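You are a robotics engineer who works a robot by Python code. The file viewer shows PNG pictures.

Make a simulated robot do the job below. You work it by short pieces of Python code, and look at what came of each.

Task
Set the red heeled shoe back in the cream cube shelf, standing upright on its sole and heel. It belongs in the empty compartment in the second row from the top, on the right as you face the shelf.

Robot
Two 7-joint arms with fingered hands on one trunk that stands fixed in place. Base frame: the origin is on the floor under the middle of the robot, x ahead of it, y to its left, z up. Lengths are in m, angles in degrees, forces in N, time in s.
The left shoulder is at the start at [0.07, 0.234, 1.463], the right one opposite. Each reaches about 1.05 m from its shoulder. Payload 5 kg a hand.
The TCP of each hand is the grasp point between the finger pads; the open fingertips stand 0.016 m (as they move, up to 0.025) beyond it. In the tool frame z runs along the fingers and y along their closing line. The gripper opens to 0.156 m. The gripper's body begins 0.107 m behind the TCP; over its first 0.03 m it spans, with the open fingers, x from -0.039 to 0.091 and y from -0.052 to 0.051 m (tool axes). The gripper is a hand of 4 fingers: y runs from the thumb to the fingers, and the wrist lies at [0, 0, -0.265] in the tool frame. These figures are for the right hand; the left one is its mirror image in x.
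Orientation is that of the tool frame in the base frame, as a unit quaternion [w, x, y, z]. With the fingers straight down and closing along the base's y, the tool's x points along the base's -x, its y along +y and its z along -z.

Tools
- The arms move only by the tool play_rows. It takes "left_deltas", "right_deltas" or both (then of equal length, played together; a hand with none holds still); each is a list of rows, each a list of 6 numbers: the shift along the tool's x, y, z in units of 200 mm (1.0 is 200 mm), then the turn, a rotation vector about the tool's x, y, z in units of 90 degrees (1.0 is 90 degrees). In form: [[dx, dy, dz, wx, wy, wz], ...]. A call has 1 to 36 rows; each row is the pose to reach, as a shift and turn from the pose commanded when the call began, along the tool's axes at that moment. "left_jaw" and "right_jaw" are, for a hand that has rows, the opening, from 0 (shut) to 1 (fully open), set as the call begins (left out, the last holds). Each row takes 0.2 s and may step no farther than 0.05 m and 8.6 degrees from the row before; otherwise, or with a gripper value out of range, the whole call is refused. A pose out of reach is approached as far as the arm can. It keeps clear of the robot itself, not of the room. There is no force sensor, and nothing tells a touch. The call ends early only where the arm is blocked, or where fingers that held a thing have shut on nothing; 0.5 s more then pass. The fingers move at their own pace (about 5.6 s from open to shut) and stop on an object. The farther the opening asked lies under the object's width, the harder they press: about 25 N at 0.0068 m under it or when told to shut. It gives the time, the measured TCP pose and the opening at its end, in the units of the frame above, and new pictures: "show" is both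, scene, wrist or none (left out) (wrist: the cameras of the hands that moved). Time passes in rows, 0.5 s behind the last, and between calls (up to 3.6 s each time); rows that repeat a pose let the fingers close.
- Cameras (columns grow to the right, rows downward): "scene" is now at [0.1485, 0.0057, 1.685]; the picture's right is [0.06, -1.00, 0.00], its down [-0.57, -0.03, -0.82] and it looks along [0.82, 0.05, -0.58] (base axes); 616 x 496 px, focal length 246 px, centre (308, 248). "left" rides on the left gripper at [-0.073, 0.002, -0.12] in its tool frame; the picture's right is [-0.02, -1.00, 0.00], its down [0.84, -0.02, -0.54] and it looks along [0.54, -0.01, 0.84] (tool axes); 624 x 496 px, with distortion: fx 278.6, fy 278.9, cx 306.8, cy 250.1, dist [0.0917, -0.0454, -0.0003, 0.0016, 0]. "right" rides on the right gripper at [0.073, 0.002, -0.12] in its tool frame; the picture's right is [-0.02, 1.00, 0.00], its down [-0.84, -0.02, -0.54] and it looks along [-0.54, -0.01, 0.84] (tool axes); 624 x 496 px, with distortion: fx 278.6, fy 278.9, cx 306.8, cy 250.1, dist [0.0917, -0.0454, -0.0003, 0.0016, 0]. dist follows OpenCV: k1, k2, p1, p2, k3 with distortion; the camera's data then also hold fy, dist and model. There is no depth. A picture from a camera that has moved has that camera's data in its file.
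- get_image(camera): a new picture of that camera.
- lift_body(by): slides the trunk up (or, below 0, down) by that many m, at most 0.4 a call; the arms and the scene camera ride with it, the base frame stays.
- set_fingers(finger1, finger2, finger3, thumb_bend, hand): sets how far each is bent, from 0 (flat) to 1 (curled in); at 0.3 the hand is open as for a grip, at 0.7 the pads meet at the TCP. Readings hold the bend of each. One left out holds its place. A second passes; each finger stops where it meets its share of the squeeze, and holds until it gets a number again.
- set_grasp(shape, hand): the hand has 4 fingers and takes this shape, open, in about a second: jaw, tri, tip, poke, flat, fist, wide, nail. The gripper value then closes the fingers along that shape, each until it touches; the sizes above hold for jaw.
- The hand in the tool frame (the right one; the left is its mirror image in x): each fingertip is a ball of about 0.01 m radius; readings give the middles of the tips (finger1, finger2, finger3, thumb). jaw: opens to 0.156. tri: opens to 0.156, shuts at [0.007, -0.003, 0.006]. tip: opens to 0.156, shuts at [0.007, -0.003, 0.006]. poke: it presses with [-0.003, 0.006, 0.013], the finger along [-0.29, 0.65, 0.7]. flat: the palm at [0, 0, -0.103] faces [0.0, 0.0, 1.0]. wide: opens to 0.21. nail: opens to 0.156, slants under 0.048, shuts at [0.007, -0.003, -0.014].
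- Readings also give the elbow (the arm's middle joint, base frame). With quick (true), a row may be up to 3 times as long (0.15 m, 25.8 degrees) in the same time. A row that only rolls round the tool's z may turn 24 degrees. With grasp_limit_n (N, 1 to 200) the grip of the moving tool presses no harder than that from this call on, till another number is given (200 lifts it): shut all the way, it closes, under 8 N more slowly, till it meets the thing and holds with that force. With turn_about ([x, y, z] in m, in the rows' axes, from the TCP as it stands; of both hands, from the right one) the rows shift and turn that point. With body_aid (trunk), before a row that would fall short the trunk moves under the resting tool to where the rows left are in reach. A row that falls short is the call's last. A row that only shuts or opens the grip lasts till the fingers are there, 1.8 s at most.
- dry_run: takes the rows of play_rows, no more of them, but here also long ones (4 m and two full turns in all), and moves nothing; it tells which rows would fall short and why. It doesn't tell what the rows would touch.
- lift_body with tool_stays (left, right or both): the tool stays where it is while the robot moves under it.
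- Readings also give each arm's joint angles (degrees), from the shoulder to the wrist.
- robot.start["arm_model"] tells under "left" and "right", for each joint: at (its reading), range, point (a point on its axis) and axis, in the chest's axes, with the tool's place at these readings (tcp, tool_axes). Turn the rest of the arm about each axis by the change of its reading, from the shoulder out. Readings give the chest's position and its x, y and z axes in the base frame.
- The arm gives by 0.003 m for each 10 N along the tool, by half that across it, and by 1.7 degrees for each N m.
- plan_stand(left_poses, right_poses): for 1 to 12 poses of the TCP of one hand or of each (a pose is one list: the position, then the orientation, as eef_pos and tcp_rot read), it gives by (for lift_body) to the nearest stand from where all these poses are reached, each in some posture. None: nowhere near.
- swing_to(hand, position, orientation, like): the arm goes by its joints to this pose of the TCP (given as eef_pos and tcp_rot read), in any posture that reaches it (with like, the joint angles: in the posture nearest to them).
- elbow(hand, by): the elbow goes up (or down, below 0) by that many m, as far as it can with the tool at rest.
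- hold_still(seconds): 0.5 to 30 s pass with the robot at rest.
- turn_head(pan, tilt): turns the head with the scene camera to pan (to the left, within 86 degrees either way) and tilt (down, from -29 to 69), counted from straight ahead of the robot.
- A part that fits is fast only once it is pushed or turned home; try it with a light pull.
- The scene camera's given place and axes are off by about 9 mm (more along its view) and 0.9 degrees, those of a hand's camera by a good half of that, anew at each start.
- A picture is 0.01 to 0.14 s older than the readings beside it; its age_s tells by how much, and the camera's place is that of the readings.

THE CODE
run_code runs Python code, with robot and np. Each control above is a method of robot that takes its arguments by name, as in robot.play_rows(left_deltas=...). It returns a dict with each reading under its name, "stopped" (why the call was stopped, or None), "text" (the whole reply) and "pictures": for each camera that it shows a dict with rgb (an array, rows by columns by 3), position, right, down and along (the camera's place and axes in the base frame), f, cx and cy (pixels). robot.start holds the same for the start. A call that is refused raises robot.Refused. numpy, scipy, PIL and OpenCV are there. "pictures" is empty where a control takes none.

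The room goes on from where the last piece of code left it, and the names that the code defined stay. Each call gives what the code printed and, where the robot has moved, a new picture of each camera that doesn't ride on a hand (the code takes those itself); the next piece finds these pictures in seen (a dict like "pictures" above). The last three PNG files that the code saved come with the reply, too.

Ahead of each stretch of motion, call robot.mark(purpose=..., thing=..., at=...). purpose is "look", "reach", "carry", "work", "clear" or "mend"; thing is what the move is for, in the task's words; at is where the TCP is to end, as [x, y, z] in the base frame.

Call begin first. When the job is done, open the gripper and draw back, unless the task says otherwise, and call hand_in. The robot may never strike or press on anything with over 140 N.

Request:
begin()

```text
The code runs in /workdir/runs/start0.
time_s: 0.0
left_eef_pos: [0.4201, 0.1682, 1.6557]
left_tcp_rot: [0.0, -0.001, 1.0, 0.001]
left_grip_width: 0.1557
left_shape: jaw
left_bend: [0.3, 0.3, 0.3, 0.3]
left_fingertips: [[-0.0216, 0.0879, 0.0058], [0.0224, 0.0881, 0.0063], [0.0214, -0.0881, 0.0058], [-0.0219, -0.0878, 0.0058]]
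left_joint angles: [-5.6, 143.3, 41.5, 89.2, -32.8, 109.4, -56.3]
left_elbow: [0.1244, 0.4266, 1.752]
right_eef_pos: [0.4153, -0.1768, 1.6763]
right_tcp_rot: [0.0, -0.001, 1.0, 0.0]
right_grip_width: 0.1559
right_shape: jaw
right_bend: [0.3, 0.3, 0.3, 0.3]
right_fingertips: [[0.0218, 0.0868, 0.0066], [-0.0222, 0.0876, 0.0062], [-0.0214, -0.0869, 0.0056], [0.0215, -0.0873, 0.0063]]
right_joint angles: [-1.5, 146.7, 35.9, 86.7, -29.4, 110.4, 119.2]
right_elbow: [0.1008, -0.4097, 1.7668]
trunk travel left (down, up): [-0.848, 0.092]
chest position: [0.0008, 0.0004, 1.4621]
chest axes: [[1.0, -0.0002, -0.0001], [0.0002, 1.0, 0.0], [0.0001, 0.0, 1.0]]
head pan, tilt: [3.4, 35.2]
at 0 s; pictures: scene
```

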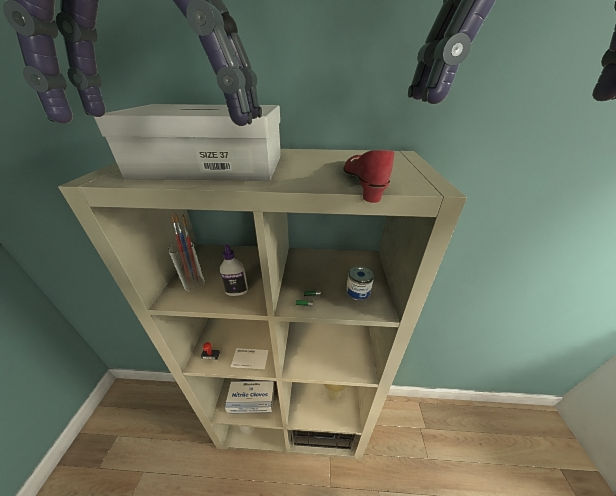

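```python
import numpy as np, cv2, json
from PIL import Image
print({k:v for k,v in robot.start.items() if k not in('pictures','text')})
P={}
for c in ['scene','left','right']:
    r=robot.get_image(camera=c)
    P[c]=r['pictures'][c]
    print(c,{k:v for k,v in P[c].items() if k!='rgb'})
im=Image.fromarray(P['scene']['rgb'])
im.crop((320,130,430,220)).resize((1100,900),Image.BICUBIC).save('a.png')
Image.fromarray(P['left']['rgb']).resize((1248,992),Image.BICUBIC).save('l.png')
Image.fromarray(P['right']['rgb']).resize((1248,992),Image.BICUBIC).save('r.png')
```

```text
{'stopped': None, 'time_s': 0.0, 'left_eef_pos': [0.4201, 0.1682, 1.6557], 'left_tcp_rot': [0.0, -0.001, 1.0, 0.001], 'left_grip_width': 0.1557, 'left_shape': 'jaw', 'left_bend': [0.3, 0.3, 0.3, 0.3], 'left_fingertips': [[-0.0216, 0.0879, 0.0058], [0.0224, 0.0881, 0.0063], [0.0214, -0.0881, 0.0058], [-0.0219, -0.0878, 0.0058]], 'left_joint angles': [-5.6, 143.3, 41.5, 89.2, -32.8, 109.4, -56.3], 'left_elbow': [0.1244, 0.4266, 1.752], 'right_eef_pos': [0.4153, -0.1768, 1.6763], 'right_tcp_rot': [0.0, -0.001, 1.0, 0.0], 'right_grip_width': 0.1559, 'right_shape': 'jaw', 'right_bend': [0.3, 0.3, 0.3, 0.3], 'right_fingertips': [[0.0218, 0.0868, 0.0066], [-0.0222, 0.0876, 0.0062], [-0.0214, -0.0869, 0.0056], [0.0215, -0.0873, 0.0063]], 'right_joint angles': [-1.5, 146.7, 35.9, 86.7, -29.4, 110.4, 119.2], 'right_elbow': [0.1008, -0.4097, 1.7668], 'trunk travel left (down, up)': [-0.848, 0.092], 'chest position': [0.0008, 0.0004, 1.4621], 'chest axes': [[1.0, -0.0002, -0.0001], [0.0002, 1.0, 0.0], [0.0001, 0.0, 1.0]], 'head pan, tilt': [3.4, 35.2], 'arm_model': {'left': {'at': [-5.63, 143.29, 41.52, 89.22, -32.76, 109.37, -56.33], 'range': [[-66.0, 170.0], [-23.0, 147.0], [-147.0, 147.0], [2.0, 144.0], [-164.0,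 164.0], [-115.0, 115.0], [-172.0, 172.0]], 'point': [[0.0698, 0.157, 0.0001], [0.0698, 0.2336, 0.0001], [0.0781, 0.2966, 0.0842], [0.1232, 0.4262, 0.291], [0.2316, 0.3753, 0.3619], [0.4195, 0.1685, 0.4572], [0.4195, 0.1685, 0.4022]], 'axis': [[0.0, -1.0, 0.0], [0.9952, 0.0, -0.0981], [-0.0786, -0.5978, -0.7978], [0.6158, 0.6002, -0.5104], [-0.785, 0.5232, -0.3318], [0.5546, 0.8321, 0.0], [-0.0001, 0.0001, 1.0]], 'slides': [False, False, False, False, False, False, False], 'tcp': [0.4196, 0.1685, 0.1926], 'tool_axes': [[-1.0, 0.0002, -0.0001], [0.0002, 1.0, -0.0001], [0.0001, -0.0001, -1.0]]}, 'right': {'at': [-1.48, 146.68, 35.88, 86.74, -29.39, 110.36, 119.24], 'range': [[-66.0, 170.0], [-23.0, 147.0], [-147.0, 147.0], [2.0, 144.0], [-164.0, 164.0], [-115.0, 115.0], [-172.0, 172.0]], 'point': [[0.0698, -0.157, 0.0001], [0.0698, -0.2336, 0.0001], [0.0721, -0.2915, 0.0881], [0.1042, -0.4105, 0.3035], [0.2141, -0.3676, 0.3774], [0.4161, -0.1768, 0.4774], [0.4161, -0.1768, 0.4224]], 'axis': [[0.0, -1.0, 0.0], [-0.9997, 0.0, 0.0257], [0.0215, -0.5494, 0.8353], [-0.5744, 0.6771, 0.4601], [0.8182, 0.4577, 0.348], [-0.4882, 0.8727, 0.0], [0.0001, 0.0, -1.0]], 'slides': [False, False, False, False, False, False, False], 'tcp': [0.4161, -0.1768, 0.2128], 'tool_axes': [[-1.0, 0.0002, -0.0001], [0.0002, 1.0, 0.0], [0.0001, 0.0, -1.0]]}}}
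scene {'position': array([0.1485, 0.0057, 1.685 ]), 'right': array([ 0.0589, -0.9983,  0.    ]), 'down': array([-0.5749, -0.0339, -0.8175]), 'along': array([ 0.8161,  0.0482, -0.5759]), 'f': 246.0, 'cx': 308.0, 'cy': 248.0, 'age_s': 0.021}
left {'position': array([0.4931, 0.1701, 1.7759]), 'right': array([ 2.380e-02, -9.997e-01, -1.000e-04]), 'down': array([-0.8378, -0.02  ,  0.5456]), 'along': array([-0.5455, -0.013 , -0.838 ]), 'f': 278.6, 'cx': 306.8, 'cy': 250.1, 'fy': 278.9, 'dist': array([ 0.0917, -0.0454, -0.0003,  0.0016,  0.    ]), 'model': 'radial', 'age_s': 0.021}
right {'position': array([ 0.3427, -0.1747,  1.7946]), 'right': array([0.0247, 0.9997, 0.0016]), 'down': array([ 0.8387, -0.0216,  0.5443]), 'along': array([ 0.5441, -0.0121, -0.8389]), 'f': 278.6, 'cx': 306.8, 'cy': 250.1, 'fy': 278.9, 'dist': array([ 0.0917, -0.0454, -0.0003,  0.0016,  0.    ]), 'model': 'radial', 'age_s': 0.045}
at 0 s; pictures: a.png, l.png, r.png
```

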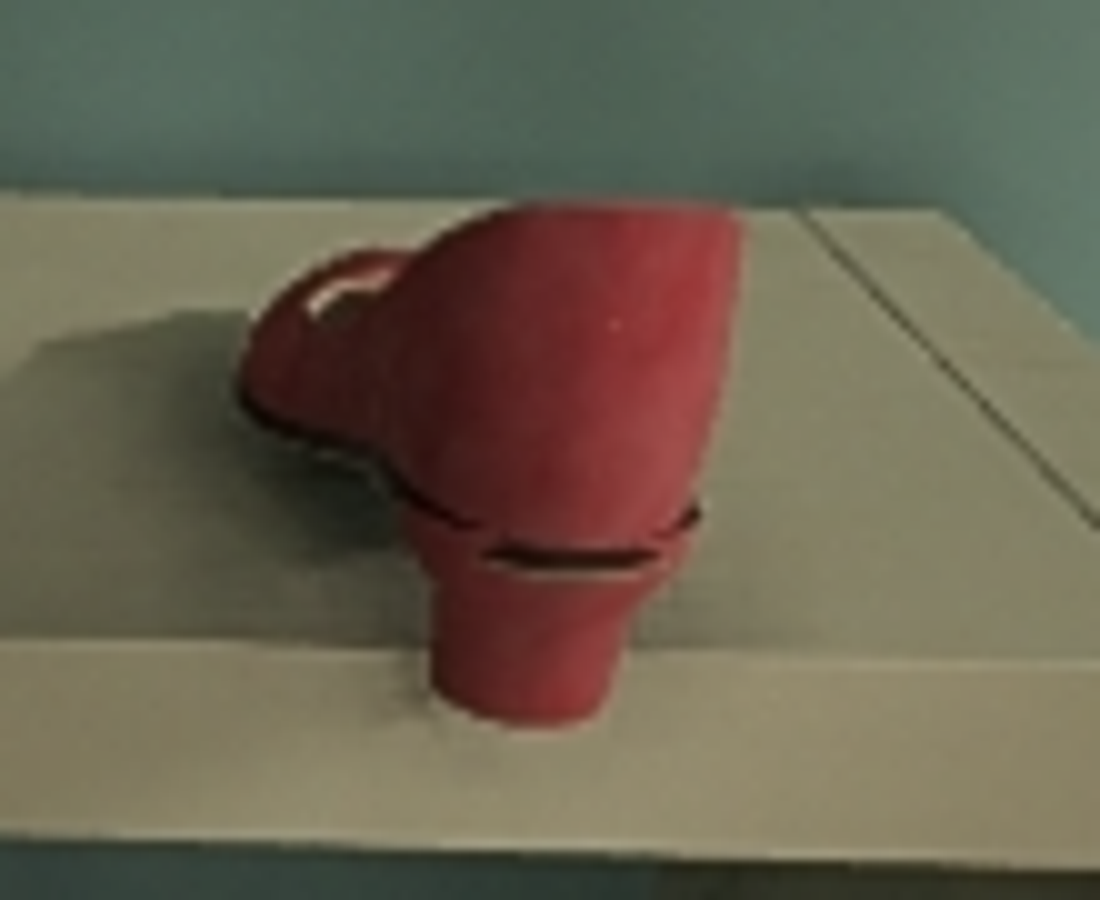

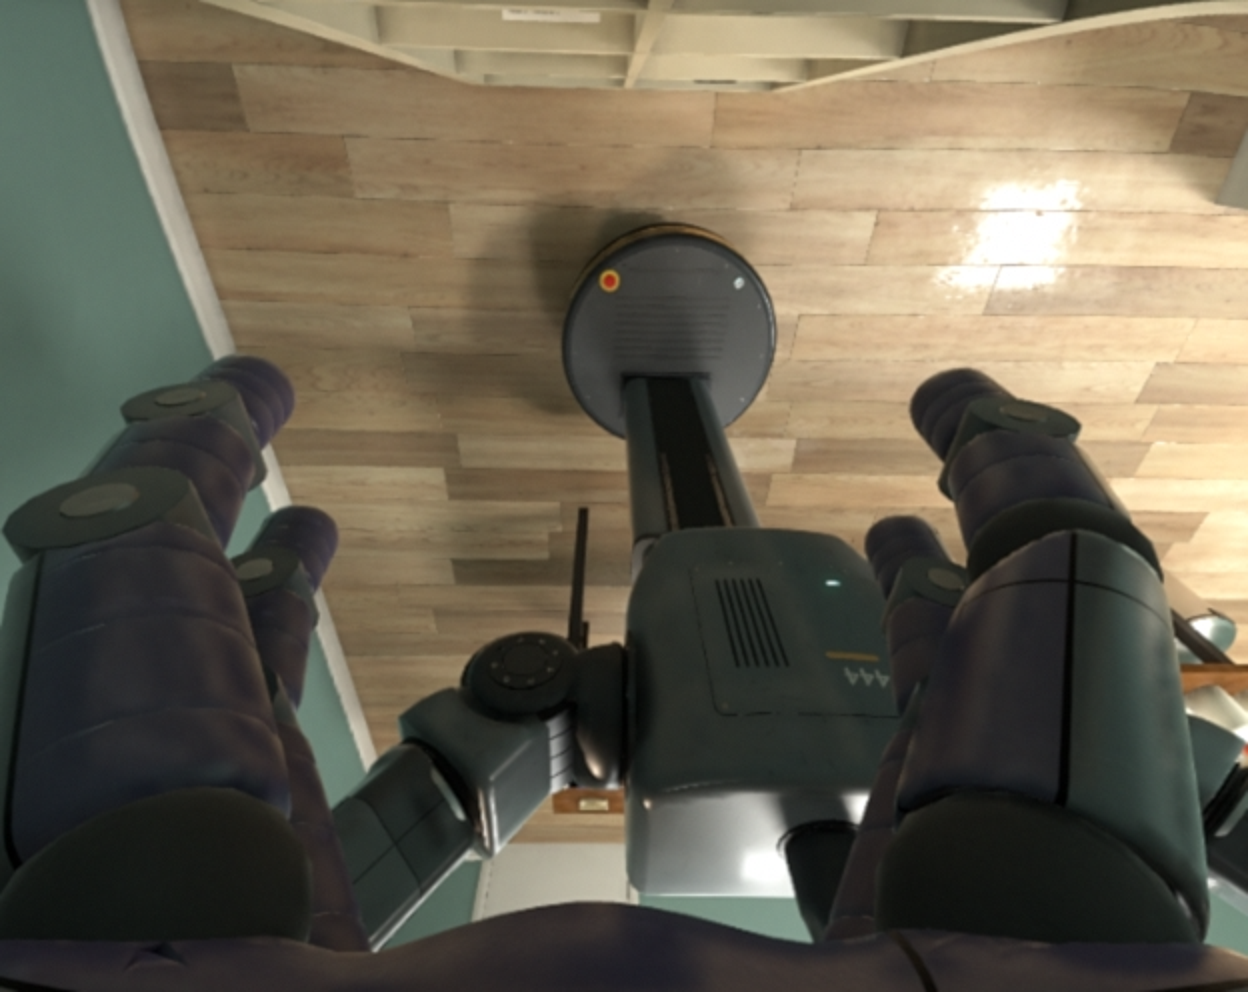

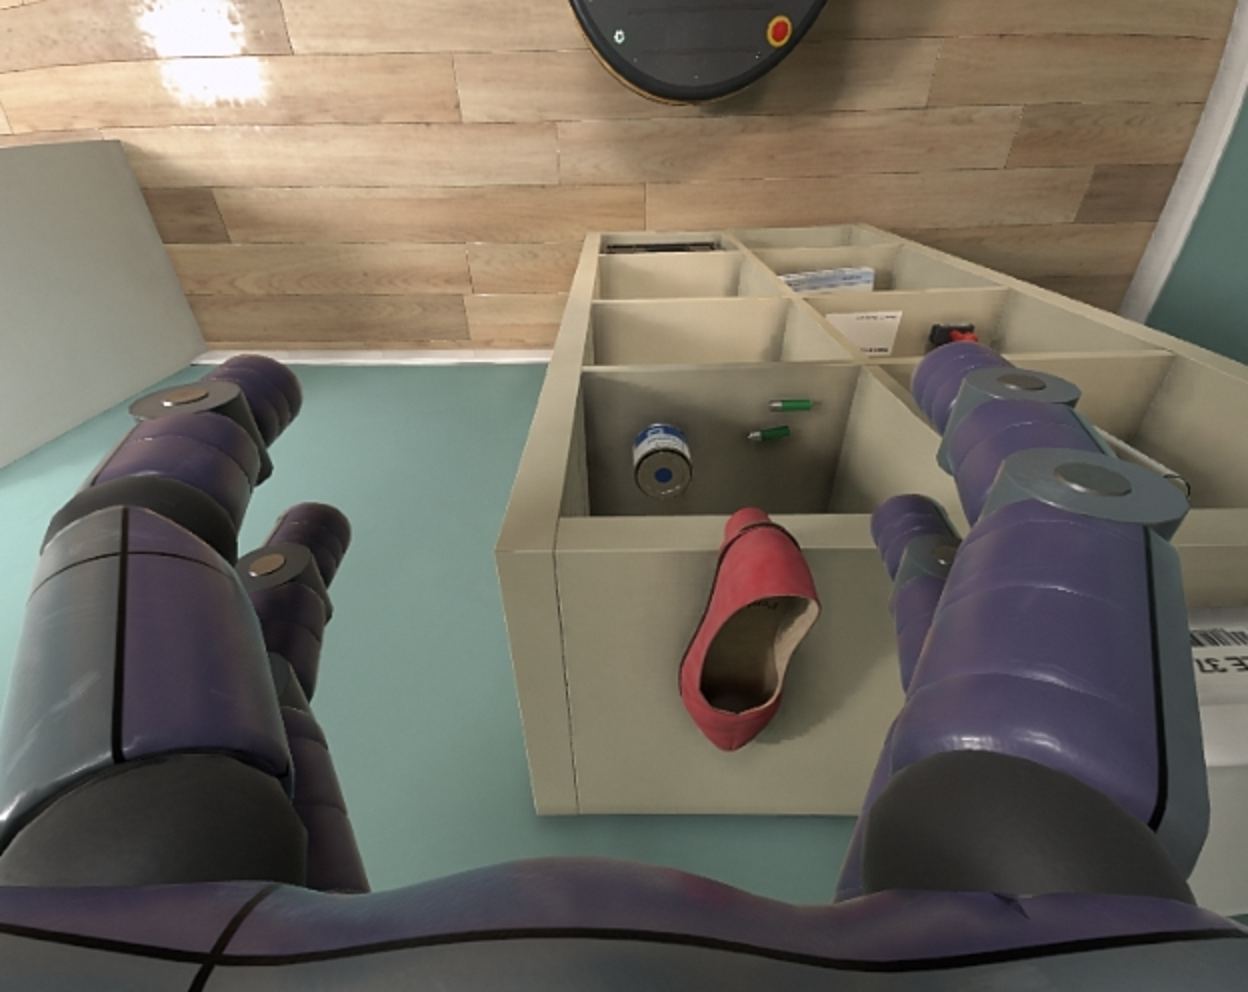

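```python
from PIL import ImageDraw
def zoom(p,box,s,name,step=10,pts=None):
    rgb=p['rgb'] if isinstance(p,dict) else p
    im=Image.fromarray(rgb).crop(box).resize((int((box[2]-box[0])*s),int((box[3]-box[1])*s)),Image.BICUBIC)
    d=ImageDraw.Draw(im)
    if step:
        for x in range((box[0]//step+1)*step,box[2],step):
            X=(x+0.5-box[0])*s; d.line([(X,0),(X,8)],fill=(255,255,0)); d.text((X+2,8),str(x),fill=(255,255,0))
            d.line([(X,im.size[1]-8),(X,im.size[1])],fill=(255,255,0))
            for y in range((box[1]//step+1)*step,box[3],step):
                Y=(y+0.5-box[1])*s; d.ellipse([X-1,Y-1,X+1,Y+1],fill=(0,255,255))
        for y in range((box[1]//step+1)*step,box[3],step):
            Y=(y+0.5-box[1])*s; d.line([(0,Y),(8,Y)],fill=(255,255,0)); d.text((10,Y-5),str(y),fill=(255,255,0))
    if pts is not None:
        for q in pts:
            X=(q[0]+0.5-box[0])*s;Y=(q[1]+0.5-box[1])*s
            d.ellipse([X-2,Y-2,X+2,Y+2],fill=(0,255,0))
    im.save(name)
def avg(cam,n=6):
    L=[robot.get_image(camera=cam)['pictures'][cam] for i in range(n)]
    p=dict(L[-1]); p['rgb']=np.mean([l['rgb'].astype(float) for l in L],0).round().astype(np.uint8)
    return p
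S0=avg('scene');R0=avg('right')
zoom(R0,(320,240,430,390),8,'r.png')
zoom(S0,(250,130,480,340),5,'a.png',20)
zoom(S0,(190,300,420,470),5,'b.png',20)
```

```text
at 0 s; pictures: r.png, a.png, b.png
```

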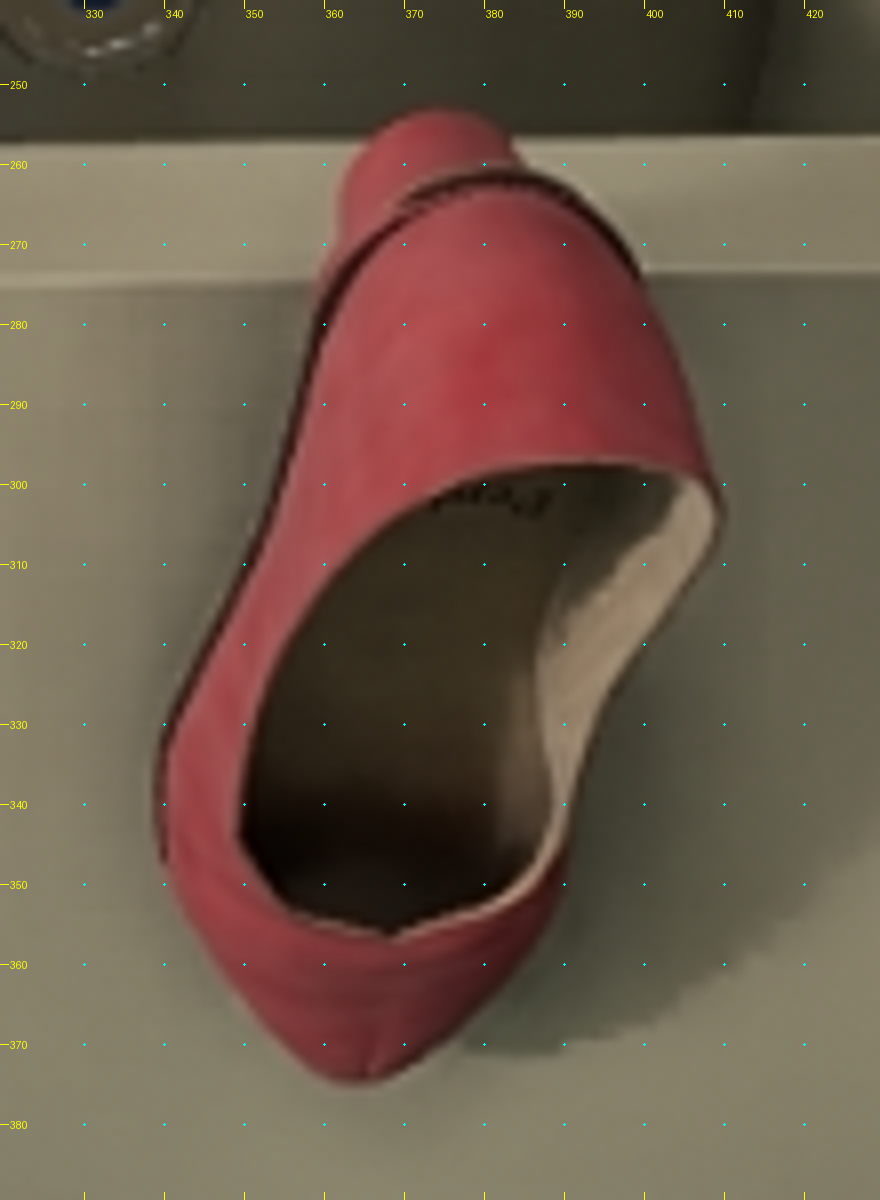

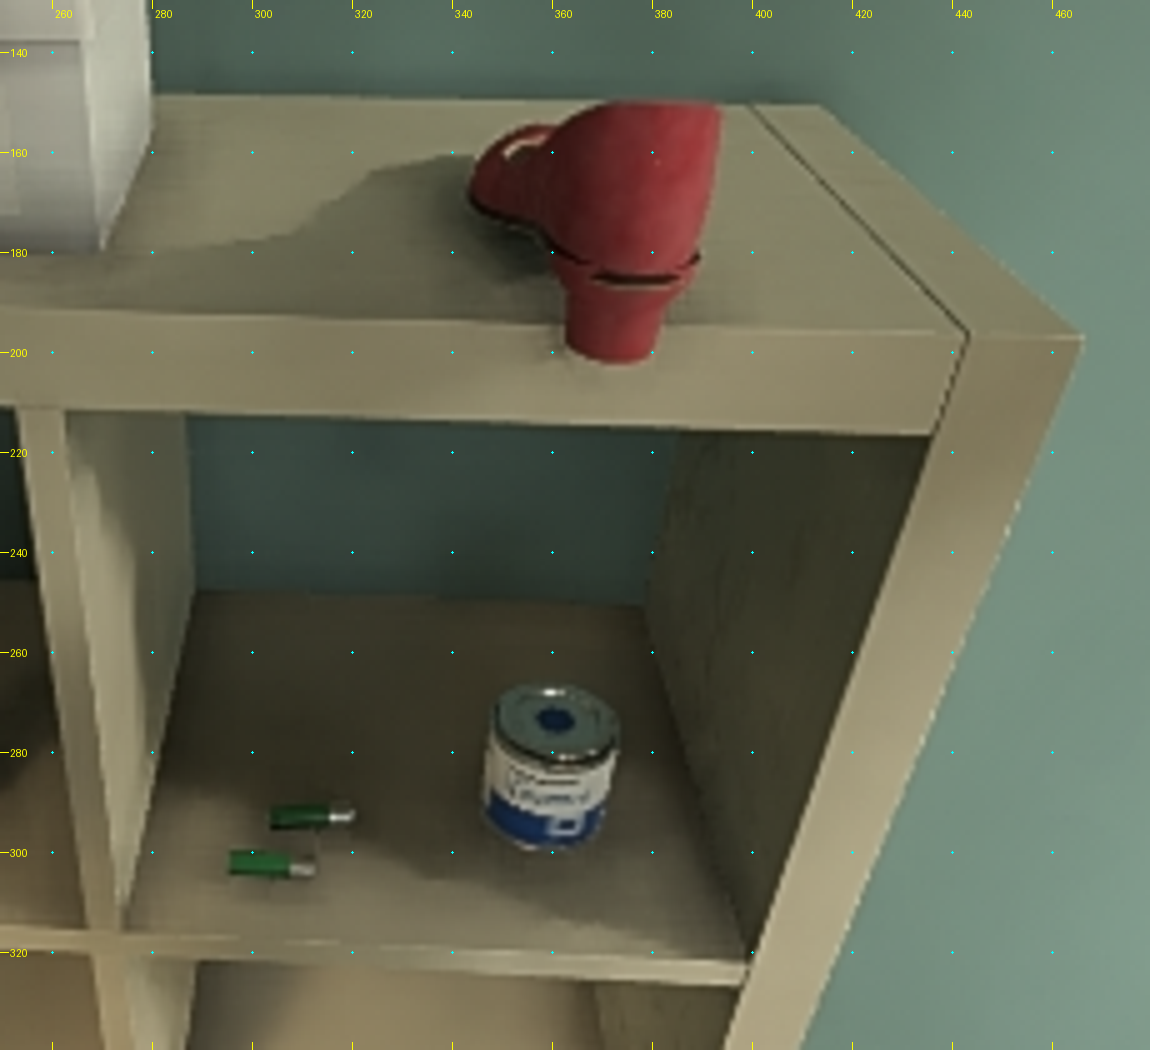

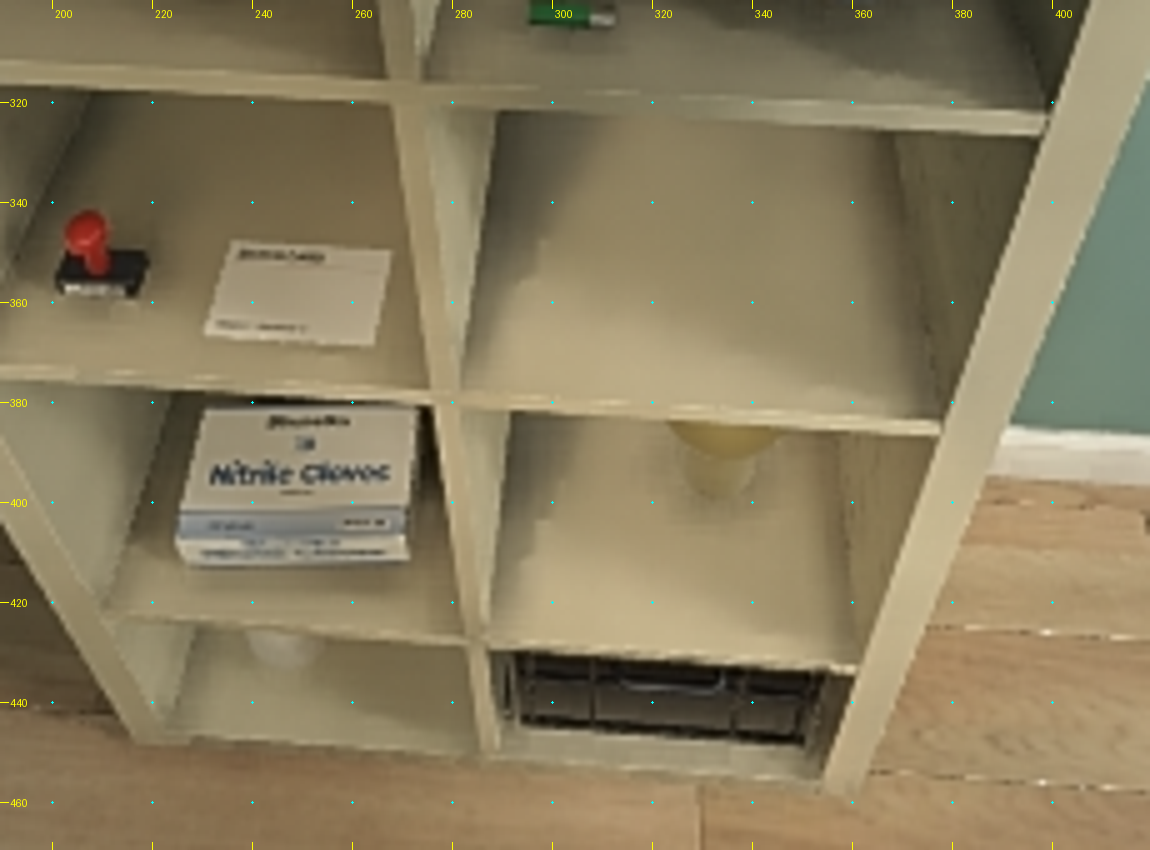

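```python
zoom(R0,(230,100,470,290),5,'r.png',20)
zoom(R0,(230,240,470,430),5,'a.png',20)
zoom(S0,(40,90,280,330),5,'b.png',20)
```

```text
at 0 s; pictures: r.png, a.png, b.png
```

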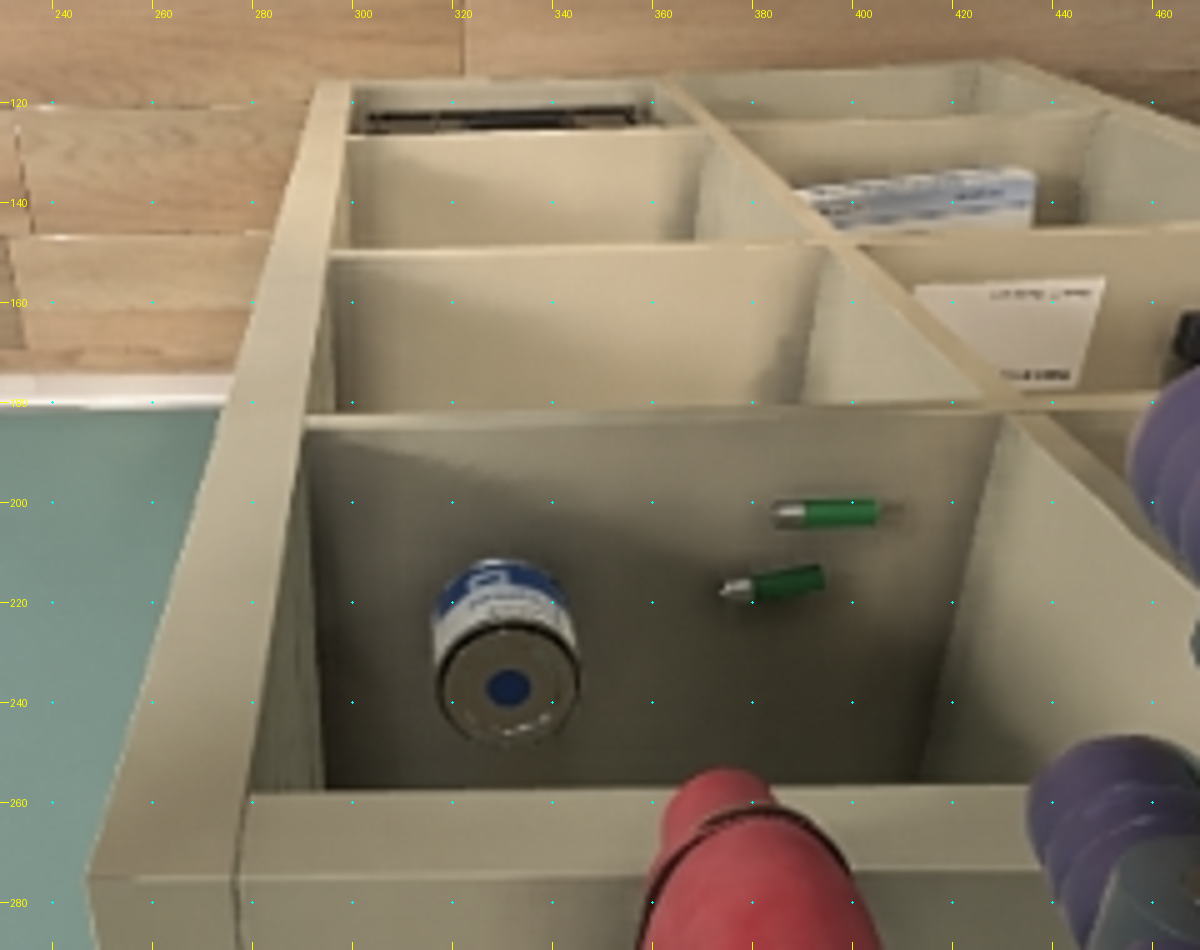

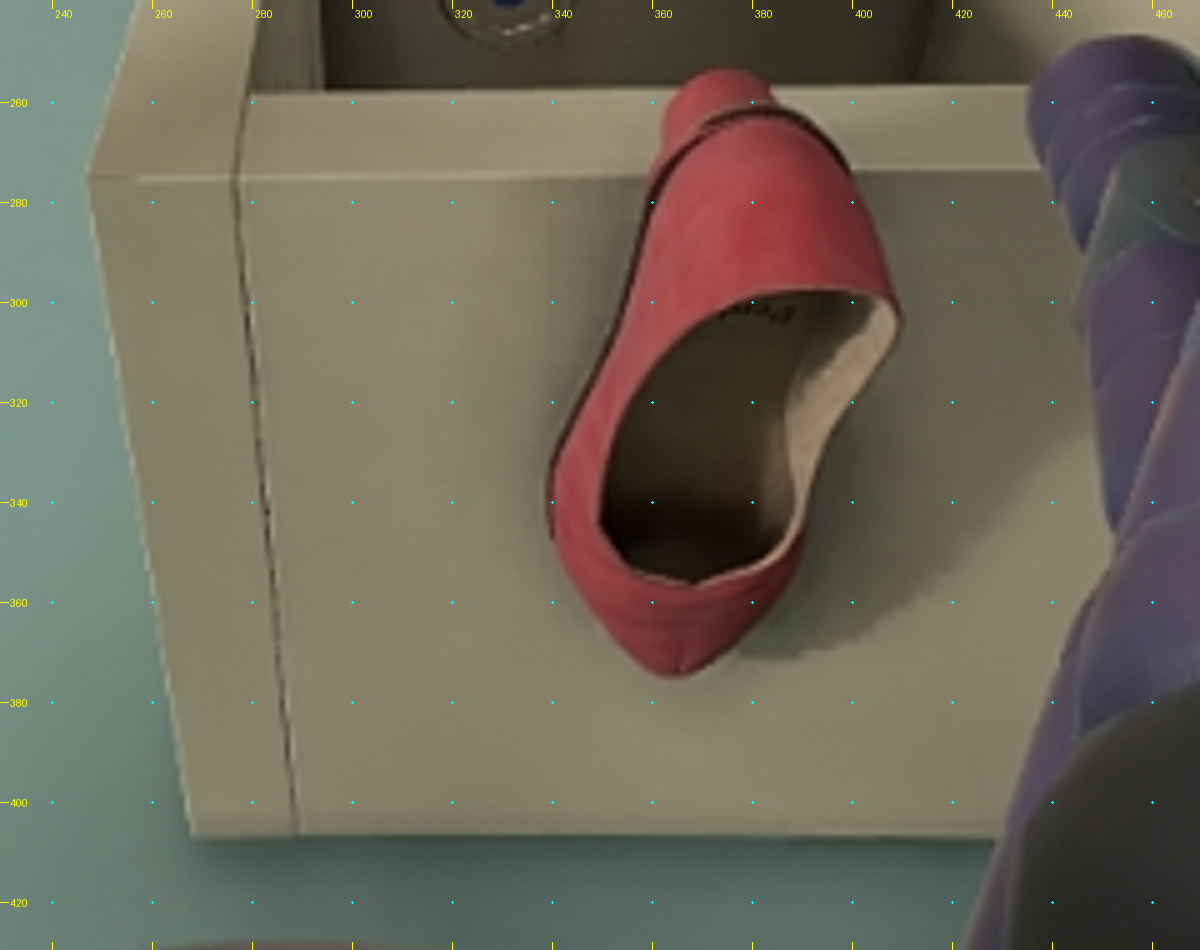

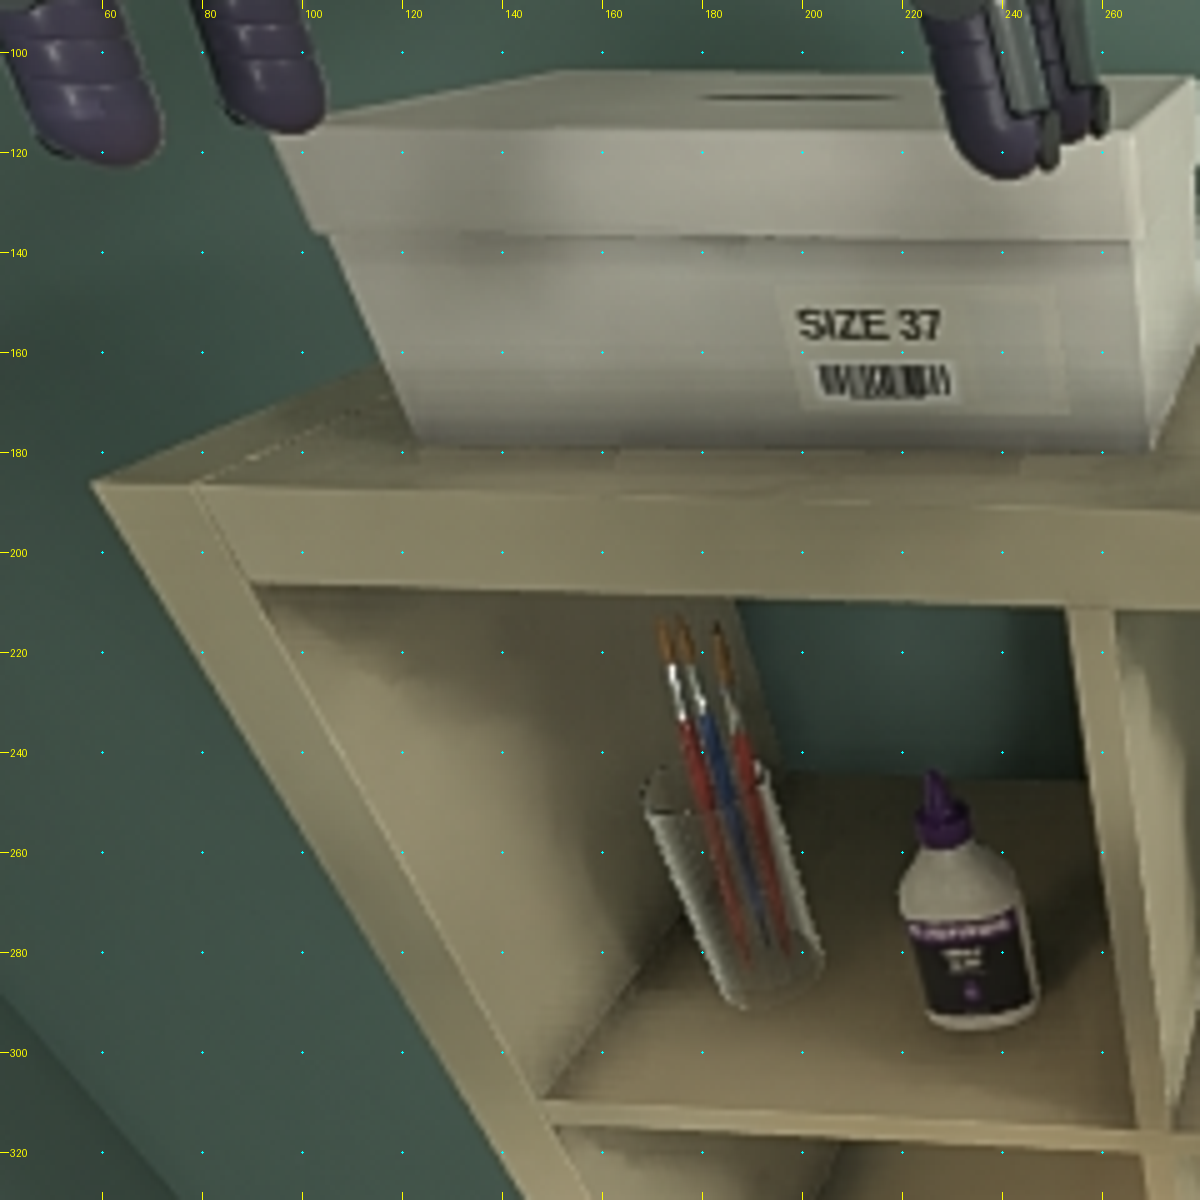

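```python
from scipy.spatial.transform import Rotation as Rot
from scipy.optimize import least_squares
def camR(p): return np.array([p['right'],p['down'],p['along']]).T
def corr(p,e):
    q=dict(p);R=camR(p);R2=R@Rot.from_rotvec(e[3:6]).as_matrix()
    q['position']=np.array(p['position'])+R@e[:3];q['right'],q['down'],q['along']=R2.T;return q
def proj(p,X):
    X=np.atleast_2d(X);c=(X-p['position'])@camR(p);x=c[:,0]/c[:,2];y=c[:,1]/c[:,2]
    if 'dist' in p:
        k1,k2,p1,p2,k3=p['dist'];r2=x*x+y*y;f=1+k1*r2+k2*r2*r2
        x,y=x*f+2*p1*x*y+p2*(r2+2*x*x),y*f+p1*(r2+2*y*y)+2*p2*x*y
    return np.c_[x*p['f']+p['cx'],y*p.get('fy',p['f'])+p['cy']]
def ray(p,uv):
    K=np.array([[p['f'],0,p['cx']],[0,p.get('fy',p['f']),p['cy']],[0,0,1.]])
    n=cv2.undistortPointsIter(np.array([[uv]],float),K,np.array(p.get('dist',np.zeros(5)),float),None,None,(3,100,1e-9))[0,0] if hasattr(cv2,'undistortPointsIter') else cv2.undistortPoints(np.array([[uv]],float),K,np.array(p.get('dist',np.zeros(5)),float))[0,0]
    d=camR(p)@np.array([n[0],n[1],1]);return d/np.linalg.norm(d)
def tri(*obs):
    A=np.zeros((3,3));b=np.zeros(3)
    for p,uv in obs:
        d=ray(p,uv);M=np.eye(3)-np.outer(d,d);A+=M;b+=M@p['position']
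    X=np.linalg.solve(A,b);return X,[np.round(proj(p,X)[0]-uv,1) for p,uv in obs]
def onplane(p,uv,ax,v):
    d=ray(p,uv);return p['position']+d*(v-p['position'][ax])/d[ax]
def shelfpts(s):
    X0,Y0,psi,W,H,D,t,tt,b,z1,z2,z3=s
    L={'TFR':(0,0,H),'TFRs':(0,t,H),'TBR':(D,0,H),'TBRs':(D,t,H),'UR':(0,t,H-tt),'B1R':(0,t,z1),'B1Rb':(0,t,z1-b),'B2R':(0,t,z2),'B2Rb':(0,t,z2-b),'B3R':(0,t,z3),'FR':(0,0,0),
    'TFL':(0,W,H),'TFLs':(0,W-t,H),'UL':(0,W-t,H-tt),'B1L':(0,W-t,z1),'UDl':(0,W/2+b/2,H-tt),'UDr':(0,W/2-b/2,H-tt),'B1D':(0,W/2-b/2,z1),'B2D':(0,W/2-b/2,z2),'FL':(0,W,0),'B1BR':(D,t,z1),'B1BD':(D,W/2-b/2,z1)}
    Rz=Rot.from_euler('z',psi).as_matrix()
    return {k:Rz@np.array(v)+[X0,Y0,0] for k,v in L.items()}
oS={'TFR':(466,197),'TFRs':(443.3,196.3),'TBR':(413.3,150.5),'TBRs':(399.2,150.3),'UR':(435.5,216.7),'B1R':(399.5,322.3),'B1Rb':(398,326.6),'B2R':(378,383.8),'B2Rb':(377.2,386.4),'B3R':(361.5,432.3),'FR':(361.5,458.5),'TFL':(57.7,186),'TFLs':(78,186.5),'UL':(90,206),'B1L':(147.5,309.5),'UDl':(253,210.7),'UDr':(262,211.3),'B1D':(274.5,316.5),'B2D':(281.5,378.3),'FL':(216.5,448),'B1BR':(378,250.5),'B1BD':(288.5,247.5)}
oR={'TFR':(247.2,275),'TFRs':(276.7,275.2),'TBR':(267.8,407),'TBRs':(289,406.7),'UR':(279.5,258.3),'B1R':(290.4,185.3),'B1Rb':(290.7,182.2),'B2R':(295.6,151.3),'B2Rb':(295.8,149.3),'B3R':(298.8,127.5),'FR':(292.8,116),'B1D':(430,182.5),'B2D':(394,149),'FL':(430.5,111.5)}
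for k in oR: print(k,*tri((S0,oS[k]),(R0,oR[k])))
def res(v):
    s=v[:12];eS=v[12:18];eR=v[18:24];pts=shelfpts(s);r=[]
    for o,p in((oS,corr(S0,eS)),(oR,corr(R0,eR))):
        for k,uv in o.items(): r+=list((proj(p,pts[k])[0]-uv)/0.6)
    r+=list(eS[:3]/[.005,.005,.008])+list(eS[3:]/np.radians(.6))+list(eR[:3]/.0035)+list(eR[3:]/np.radians(.35))
    return np.array(r)
v0=np.r_[0.6,-0.3,0,0.8,1.45,0.39,.04,.04,.016,1.1,.75,.4,np.zeros(12)]
f=least_squares(res,v0);v=f.x;sd=np.sqrt(np.diag(np.linalg.inv(f.jac.T@f.jac)))
np.set_printoptions(precision=4,suppress=True,linewidth=150)
print(v[:12],sd[:12],v[12:18],v[18:],np.round(f.fun,1),sep='\n')
```

```text
TFR [ 0.56959348 -0.25361421  1.50686135] [array([2.9, 1.3]), array([3.2, 2.2])]
TFRs [ 0.5718955  -0.21540437  1.5059052 ] [array([2.7, 1.4]), array([3.2, 2.2])]
TBR [ 0.88899232 -0.25537223  1.50578573] [array([2.4, 1.8]), array([3.4, 3.1])]
TBRs [ 0.88954534 -0.21564139  1.50561662] [array([2.1, 1.8]), array([3.2, 3.1])]
UR [ 0.57416537 -0.21513103  1.46375266] [array([2.6, 1.4]), array([3. , 2.1])]
B1R [ 0.57964916 -0.21541295  1.14707635] [array([1.5, 1. ]), array([1.5, 1.1])]
B1Rb [ 0.57816171 -0.21498939  1.13055895] [array([1.6, 1.1]), array([1.6, 1.2])]
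B2R [ 0.58304404 -0.21368185  0.81321518] [array([1.1, 0.9]), array([1. , 0.8])]
B2Rb [ 0.57985522 -0.2128269   0.80091313] [array([1.2, 1. ]), array([1.2, 0.9])]
B3R [ 0.58435113 -0.21227949  0.3747433 ] [array([0.9, 0.9]), array([0.8, 0.7])]
FR [ 0.58187519 -0.25408425  0.03337913] [array([0.7, 0.8]), array([0.6, 0.5])]
B1D [0.58847368 0.12085952 1.13438053] [array([1.4, 1.2]), array([1.9, 1.1])]
B2D [0.59148851 0.12309707 0.79358819] [array([1., 1.]), array([1.2, 0.8])]
FL [ 0.59662699  0.54149051 -0.03075074] [array([0.8, 0.9]), array([1. , 0.6])]
[ 0.584  -0.2639 -0.0064  0.7808  1.4905  0.3296  0.0419  0.042   0.0193  1.1299  0.7959  0.3558]
[0.0036 0.0034 0.0054 0.0032 0.0028 0.0025 0.0006 0.0008 0.0012 0.0031 0.0039 0.0076]
[ 0.0007  0.009   0.0078 -0.0038  0.0107  0.0013]
[ 0.0005  0.0033 -0.0027  0.0014 -0.0021 -0.0041]
[ 0.6 -0.2 -0.7 -0.1  0.2  0.4 -0.6  0.2  0.6 -0.1  0.  -0.1 -0.1  0.3  0.5  0.2  0.3  0.4  0.2  0.  -1.2 -0.3  0.5 -0.1  0.8 -0.1 -0.9  0.2 -0.3
  0.8 -0.6  0.6  0.4  0.1 -0.6 -0.6 -0.5 -0.2  0.8 -0.1 -0.1 -0.3  0.1 -0.7 -0.4  1.2  0.6  0.2 -0.1 -0.3 -0.4 -0.2  0.2 -0.1 -0.  -0.4  0.1  0.3
 -0.5 -0.5 -0.5  0.5 -0.2 -0.1  0.5  0.3 -0.  -0.9  0.8 -0.8 -0.3  0.9  0.1  1.8  1.  -0.4  1.   0.1  0.1  0.9 -0.8  0.2 -0.4 -0.7]
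at 0 s; pictures: none, as the robot has not moved
```

```python
eS=v[12:18].copy();eR=v[18:].copy();sh=v[:12].copy()
Sc=corr(S0,eS);Rc=corr(R0,eR)
for n,a,b in [('top back',(385,149.8),(396,297.3)),('heel bot',(373.5,202),(374,253)),('sole rear',(377,185.3),(382,261.7)),('throat',(357,157),(368,356.5))]:
    print(n,*tri((Sc,a),(Rc,b)))
H=sh[4]
for n,uv,z in [('toe',(364,374.5),H+.02),('toe',(364,374.5),H+.04),('ball R',(339,340),H+.005),('ball L',(390,345),H+.02),('waist R',(355,297),H+.015),('heelR',(360,277),H+.025),('heelL',(399,273),H+.025)]:
    print(n,onplane(Rc,uv,2,z))
for n,uv,z in [('ball L',(343.5,169),H+.005),('waist',(355,175),H+.01)]:
    print(n,onplane(Sc,uv,2,z))
for n,uv,x in [('heel L',(362.7,197),.565),('heel R',(381,198),.565),('seat L',(359.5,180),.575),('seat R',(389.6,181),.565),('top R',(393.8,151),.56),('topL',(370,150.5),.57)]:
    print(n,onplane(Sc,uv,0,x))
zoom(S0,(335,140,405,210),14,'a.png',5)
```

```text
top back [ 0.542  -0.0899  1.5815] [array([-1.1, -1.1]), array([-2. , -1.5])]
heel bot [ 0.5499 -0.0906  1.4909] [array([0.3, 0.2]), array([0.4, 0.3])]
sole rear [ 0.5397 -0.0891  1.525 ] [array([0.3, 0.2]), array([0.4, 0.3])]
throat [ 0.7346 -0.0828  1.5144] [array([1.4, 1.4]), array([2.5, 2. ])]
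toe [ 0.7816 -0.0886  1.5105]
toe [ 0.7512 -0.0945  1.5305]
ball R [ 0.7139 -0.1314  1.4955]
ball L [ 0.7073 -0.0548  1.5105]
waist R [ 0.6128 -0.1137  1.5055]
heelR [ 0.5696 -0.1117  1.5155]
heelL [ 0.5639 -0.0635  1.5155]
ball L [ 0.7151 -0.0489  1.4955]
waist [ 0.661  -0.0687  1.5005]
heel L [ 0.565  -0.0731  1.4935]
heel R [ 0.565  -0.1056  1.4925]
seat L [ 0.575  -0.0652  1.5209]
seat R [ 0.565  -0.1147  1.5239]
top R [ 0.56   -0.1103  1.5741]
topL [ 0.57   -0.075   1.5718]
at 0 s; pictures: a.png
```

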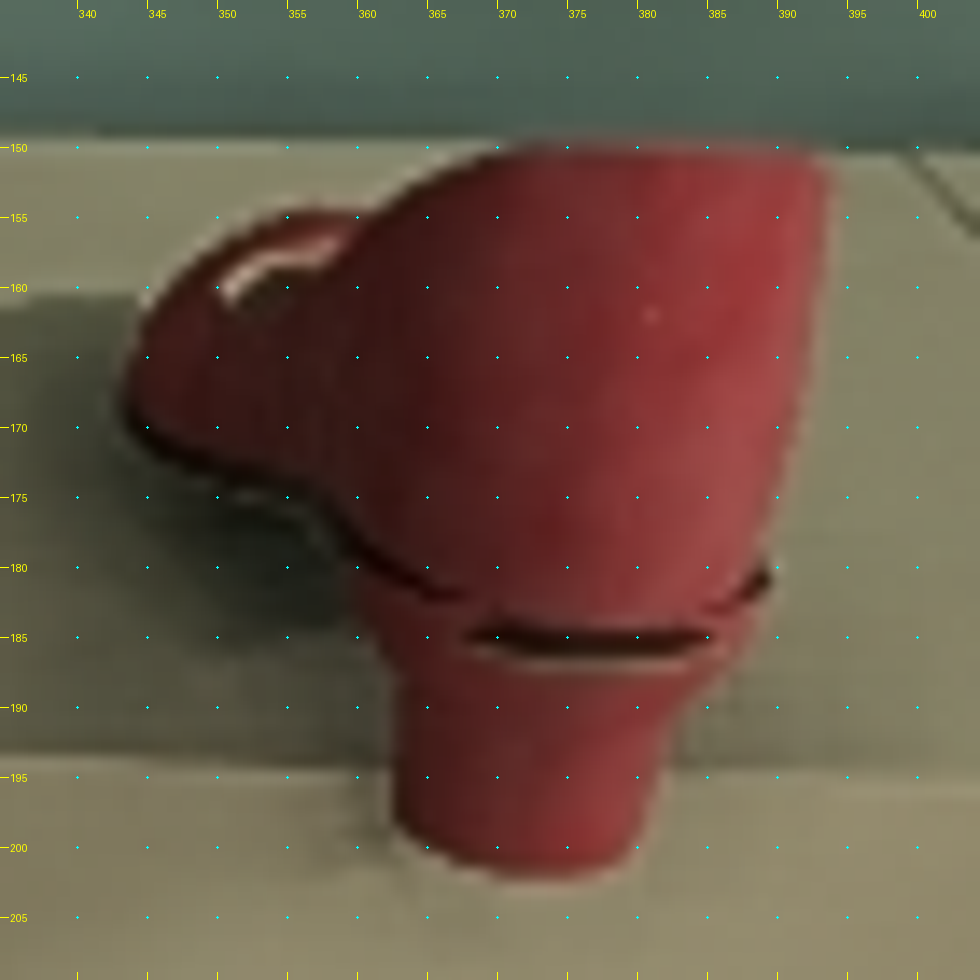

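```python
from scipy.interpolate import interp1d
def dens(L,n=400):
    L=np.array(L,float);s=np.r_[0,np.cumsum(np.linalg.norm(np.diff(L,axis=0),axis=1))];return interp1d(s,L,axis=0,kind='quadratic')(np.linspace(0,s[-1],n))
Rs=[(390,297.3),(380,298.5),(373,301.5),(367,305),(360,311.5),(355,319),(351.5,327),(349.7,337),(349,344),(355,352.5)]
Ls=dens([(396,297.3),(402,298),(407,299.5),(409.5,303),(409,308),(405,313),(400,320),(395,328),(391.5,337),(389.5,345),(385,351),(377,354.3),(368,356.5)])
for yc in(-0.0885,-0.0905):
  print(yc)
  for uv in Rs:
    d=ray(Rc,uv);o=Rc['position'];best=None
    for w in Ls:
        d2=ray(Rc,w)*[1,-1,1];o2=o*[1,-1,1]+[0,2*yc,0]
        t=np.linalg.lstsq(np.c_[d,-d2],o2-o,rcond=None)[0];e=np.linalg.norm(o+d*t[0]-o2-d2*t[1])
        if best is None or e<best[0]:best=(e,o+d*t[0])
    X=best[1];print(uv,'x %.3f halfw %.3f h %.3f'%(X[0],yc-X[1],X[2]-H))
```

```text
-0.0885
(390, 297.3) x 0.549 halfw 0.003 h 0.085
(380, 298.5) x 0.553 halfw 0.013 h 0.083
(373, 301.5) x 0.559 halfw 0.019 h 0.081
(367, 305) x 0.569 halfw 0.024 h 0.076
(360, 311.5) x 0.592 halfw 0.028 h 0.063
(355, 319) x 0.621 halfw 0.029 h 0.048
(351.5, 327) x 0.651 halfw 0.030 h 0.034
(349.7, 337) x 0.680 halfw 0.030 h 0.028
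(349, 344) x 0.697 halfw 0.031 h 0.027
(355, 352.5) x 0.713 halfw 0.021 h 0.029
-0.0905
(390, 297.3) x 0.544 halfw 0.003 h 0.090
(380, 298.5) x 0.548 halfw 0.012 h 0.088
(373, 301.5) x 0.554 halfw 0.019 h 0.086
(367, 305) x 0.564 halfw 0.023 h 0.081
(360, 311.5) x 0.587 halfw 0.027 h 0.068
(355, 319) x 0.615 halfw 0.029 h 0.054
(351.5, 327) x 0.644 halfw 0.030 h 0.041
(349.7, 337) x 0.672 halfw 0.030 h 0.034
(349, 344) x 0.688 halfw 0.030 h 0.033
(355, 352.5) x 0.705 halfw 0.020 h 0.035
at 0 s; pictures: none, as the robot has not moved
```

```python
def Rtool(tilt,yaw=0,roll=0):
    # tilt: degrees below horizontal; camera under the hand
    R0_=np.array([[-1,0,0],[0,1,0],[0,0,-1.]])
    return Rot.from_euler('z',yaw,degrees=True).as_matrix()@Rot.from_euler('x',roll,degrees=True).as_matrix()@Rot.from_euler('y',-(90-tilt),degrees=True).as_matrix()@R0_
def q2R(q): return Rot.from_quat([q[1],q[2],q[3],q[0]]).as_matrix()
cmd=[np.array(robot.start['right_eef_pos']),q2R(robot.start['right_tcp_rot'])]
def rows(poses):
    p0,R0_=cmd
    return [list(map(float,np.r_[R0_.T@(np.array(p)-p0)/0.2,Rot.from_matrix(R0_.T@R).as_rotvec(degrees=True)/90])) for p,R in poses]
def W(w): return (np.array(w[:3],float),Rtool(*w[3:]))
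T=38
way=[(0.44,-0.14,1.62,70,0),(0.47,-0.10,1.56,48,0),(0.50,-0.09,1.535,T,0),(0.575,-0.09,1.53,T,0),(0.57,-0.09,1.56,T,0),(0.50,-0.12,1.56,T,15),(0.44,-0.17,1.56,T,35),(0.39,-0.2,1.55,T,48),(0.39,-0.2,1.4,T,48),(0.39,-0.2,1.2,T,48),(0.39,-0.2,1.0,T,48),(0.39,-0.2,0.9,T,48),(0.46,-0.15,0.87,T,30),(0.55,-0.08,0.865,T,10),(0.66,-0.052,0.86,T,0),(0.66,-0.052,0.835,T,0),(0.5,-0.052,0.88,T,0)]
r=robot.dry_run(right_deltas=rows([W(w) for w in way]));print(r['text'])
print(onplane(Sc,(269.5,179.5),2,H),onplane(Sc,(280,157),2,H))
```

```text
right hand would fall short: row 9, 10, 11, 12, 13, 14, 15, 16, 17 (row 9: joint 4 at its end (1 is at the shoulder); short by 0.027 m and 0.0 degrees; another posture of the arm reaches the last pose; with body_aid the robot looks for a place from which the rows are in reach)
right fingertips at the last pose, as now bent (base frame): [[0.493, 0.035, 0.858], [0.52, 0.035, 0.893], [0.519, -0.139, 0.893], [0.492, -0.139, 0.858]]
[0.6506 0.1101 1.4905] [0.8215 0.1123 1.4905]
at 0 s; pictures: scene
```

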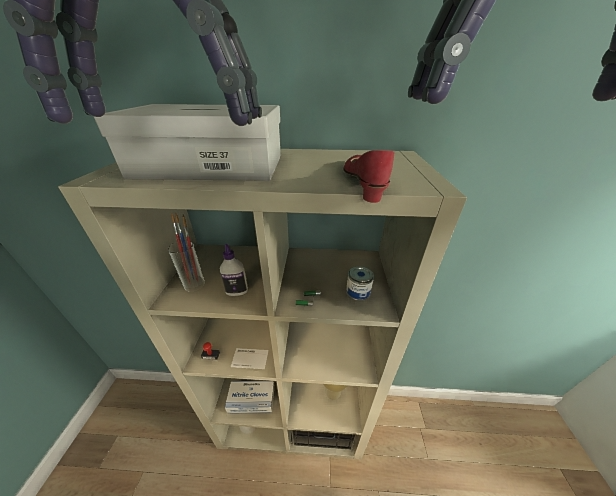

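```python
from scipy.interpolate import PchipInterpolator, CubicSpline
def path(way,n,ease=0.25):
    A=np.array([list(w)+[0]*(6-len(w)) for w in way],float)
    d=np.sqrt((np.diff(A[:,:3],axis=0)**2).sum(1)+((np.diff(A[:,3:],axis=0)*0.004)**2).sum(1))
    s=np.r_[0,np.cumsum(d)];f=PchipInterpolator(s,A,axis=0)
    t=np.linspace(0,1,2001);vel=np.sin(np.clip(np.minimum(t,1-t)/ease,0,1)*np.pi/2);u=np.cumsum(vel);u=(u-u[0])/(u[-1]-u[0])
    return f(np.interp(np.arange(1,n+1)/n,t,u)*s[-1])
def play(A,**k):
    poses=[W(a) for a in A]
    r=robot.play_rows(right_deltas=rows(poses),**k)
    if r['stopped'] is None: cmd[0],cmd[1]=poses[-1]
    else: cmd[0],cmd[1]=np.array(r['right_eef_pos']),q2R(r['right_tcp_rot'])
    rep(r);return r
def rep(r):
    print('stopped',r['stopped'])
    for k in ['time_s','right_eef_pos','right_tcp_rot','right_grip_width','right_bend','right_fingertips','right_joint angles','right_elbow','chest position','left_eef_pos']: print(k,r.get(k))
    print('err',np.array(r['right_eef_pos'])-cmd[0],Rot.from_matrix(q2R(r['right_tcp_rot'])@cmd[1].T).as_rotvec(degrees=True))
A=path([(0.4153,-0.1768,1.6763,90,0),(0.45,-0.115,1.585,60,0),(0.495,-0.089,1.54,T,0)],13)
d=robot.dry_run(right_deltas=rows([W(a) for a in A]));print(d['text'])
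if 'fall short' not in d['text'] or 'no row' in d['text'].lower():
    robot.mark(purpose='reach',thing='red heeled shoe',at=[0.575,-0.089,1.53])
    r1=play(A,right_jaw=0.68)
    R1=avg('right');Image.fromarray(R1['rgb']).resize((1248,992),Image.BICUBIC).save('r.png')
```

```text
every row is in reach
right fingertips at the last pose, as now bent (base frame): [[0.488, -0.002, 1.518], [0.515, -0.002, 1.553], [0.514, -0.176, 1.553], [0.487, -0.176, 1.518]]
stopped None
time_s 3.1
right_eef_pos [0.4965, -0.0891, 1.54]
right_tcp_rot [0.436, 0.003, 0.9, -0.001]
right_grip_width 0.1038
right_bend [0.43, 0.43, 0.43, 0.44]
right_fingertips [[0.022, 0.0628, 0.0063], [-0.0217, 0.0629, 0.006], [-0.0226, -0.0631, 0.0059], [0.0224, -0.0623, 0.0063]]
right_joint angles [5.4, 138.8, 43.1, 127.5, -71.5, 60.9, 158.3]
right_elbow [0.0648, -0.4469, 1.7395]
chest position [0.0015, -0.0009, 1.4614]
left_eef_pos [0.4204, 0.1673, 1.6563]
err [ 0.0015 -0.0001  0.    ] [ 0.0477  0.3048 -0.3592]
at 3 s; pictures: scene, r.png
```

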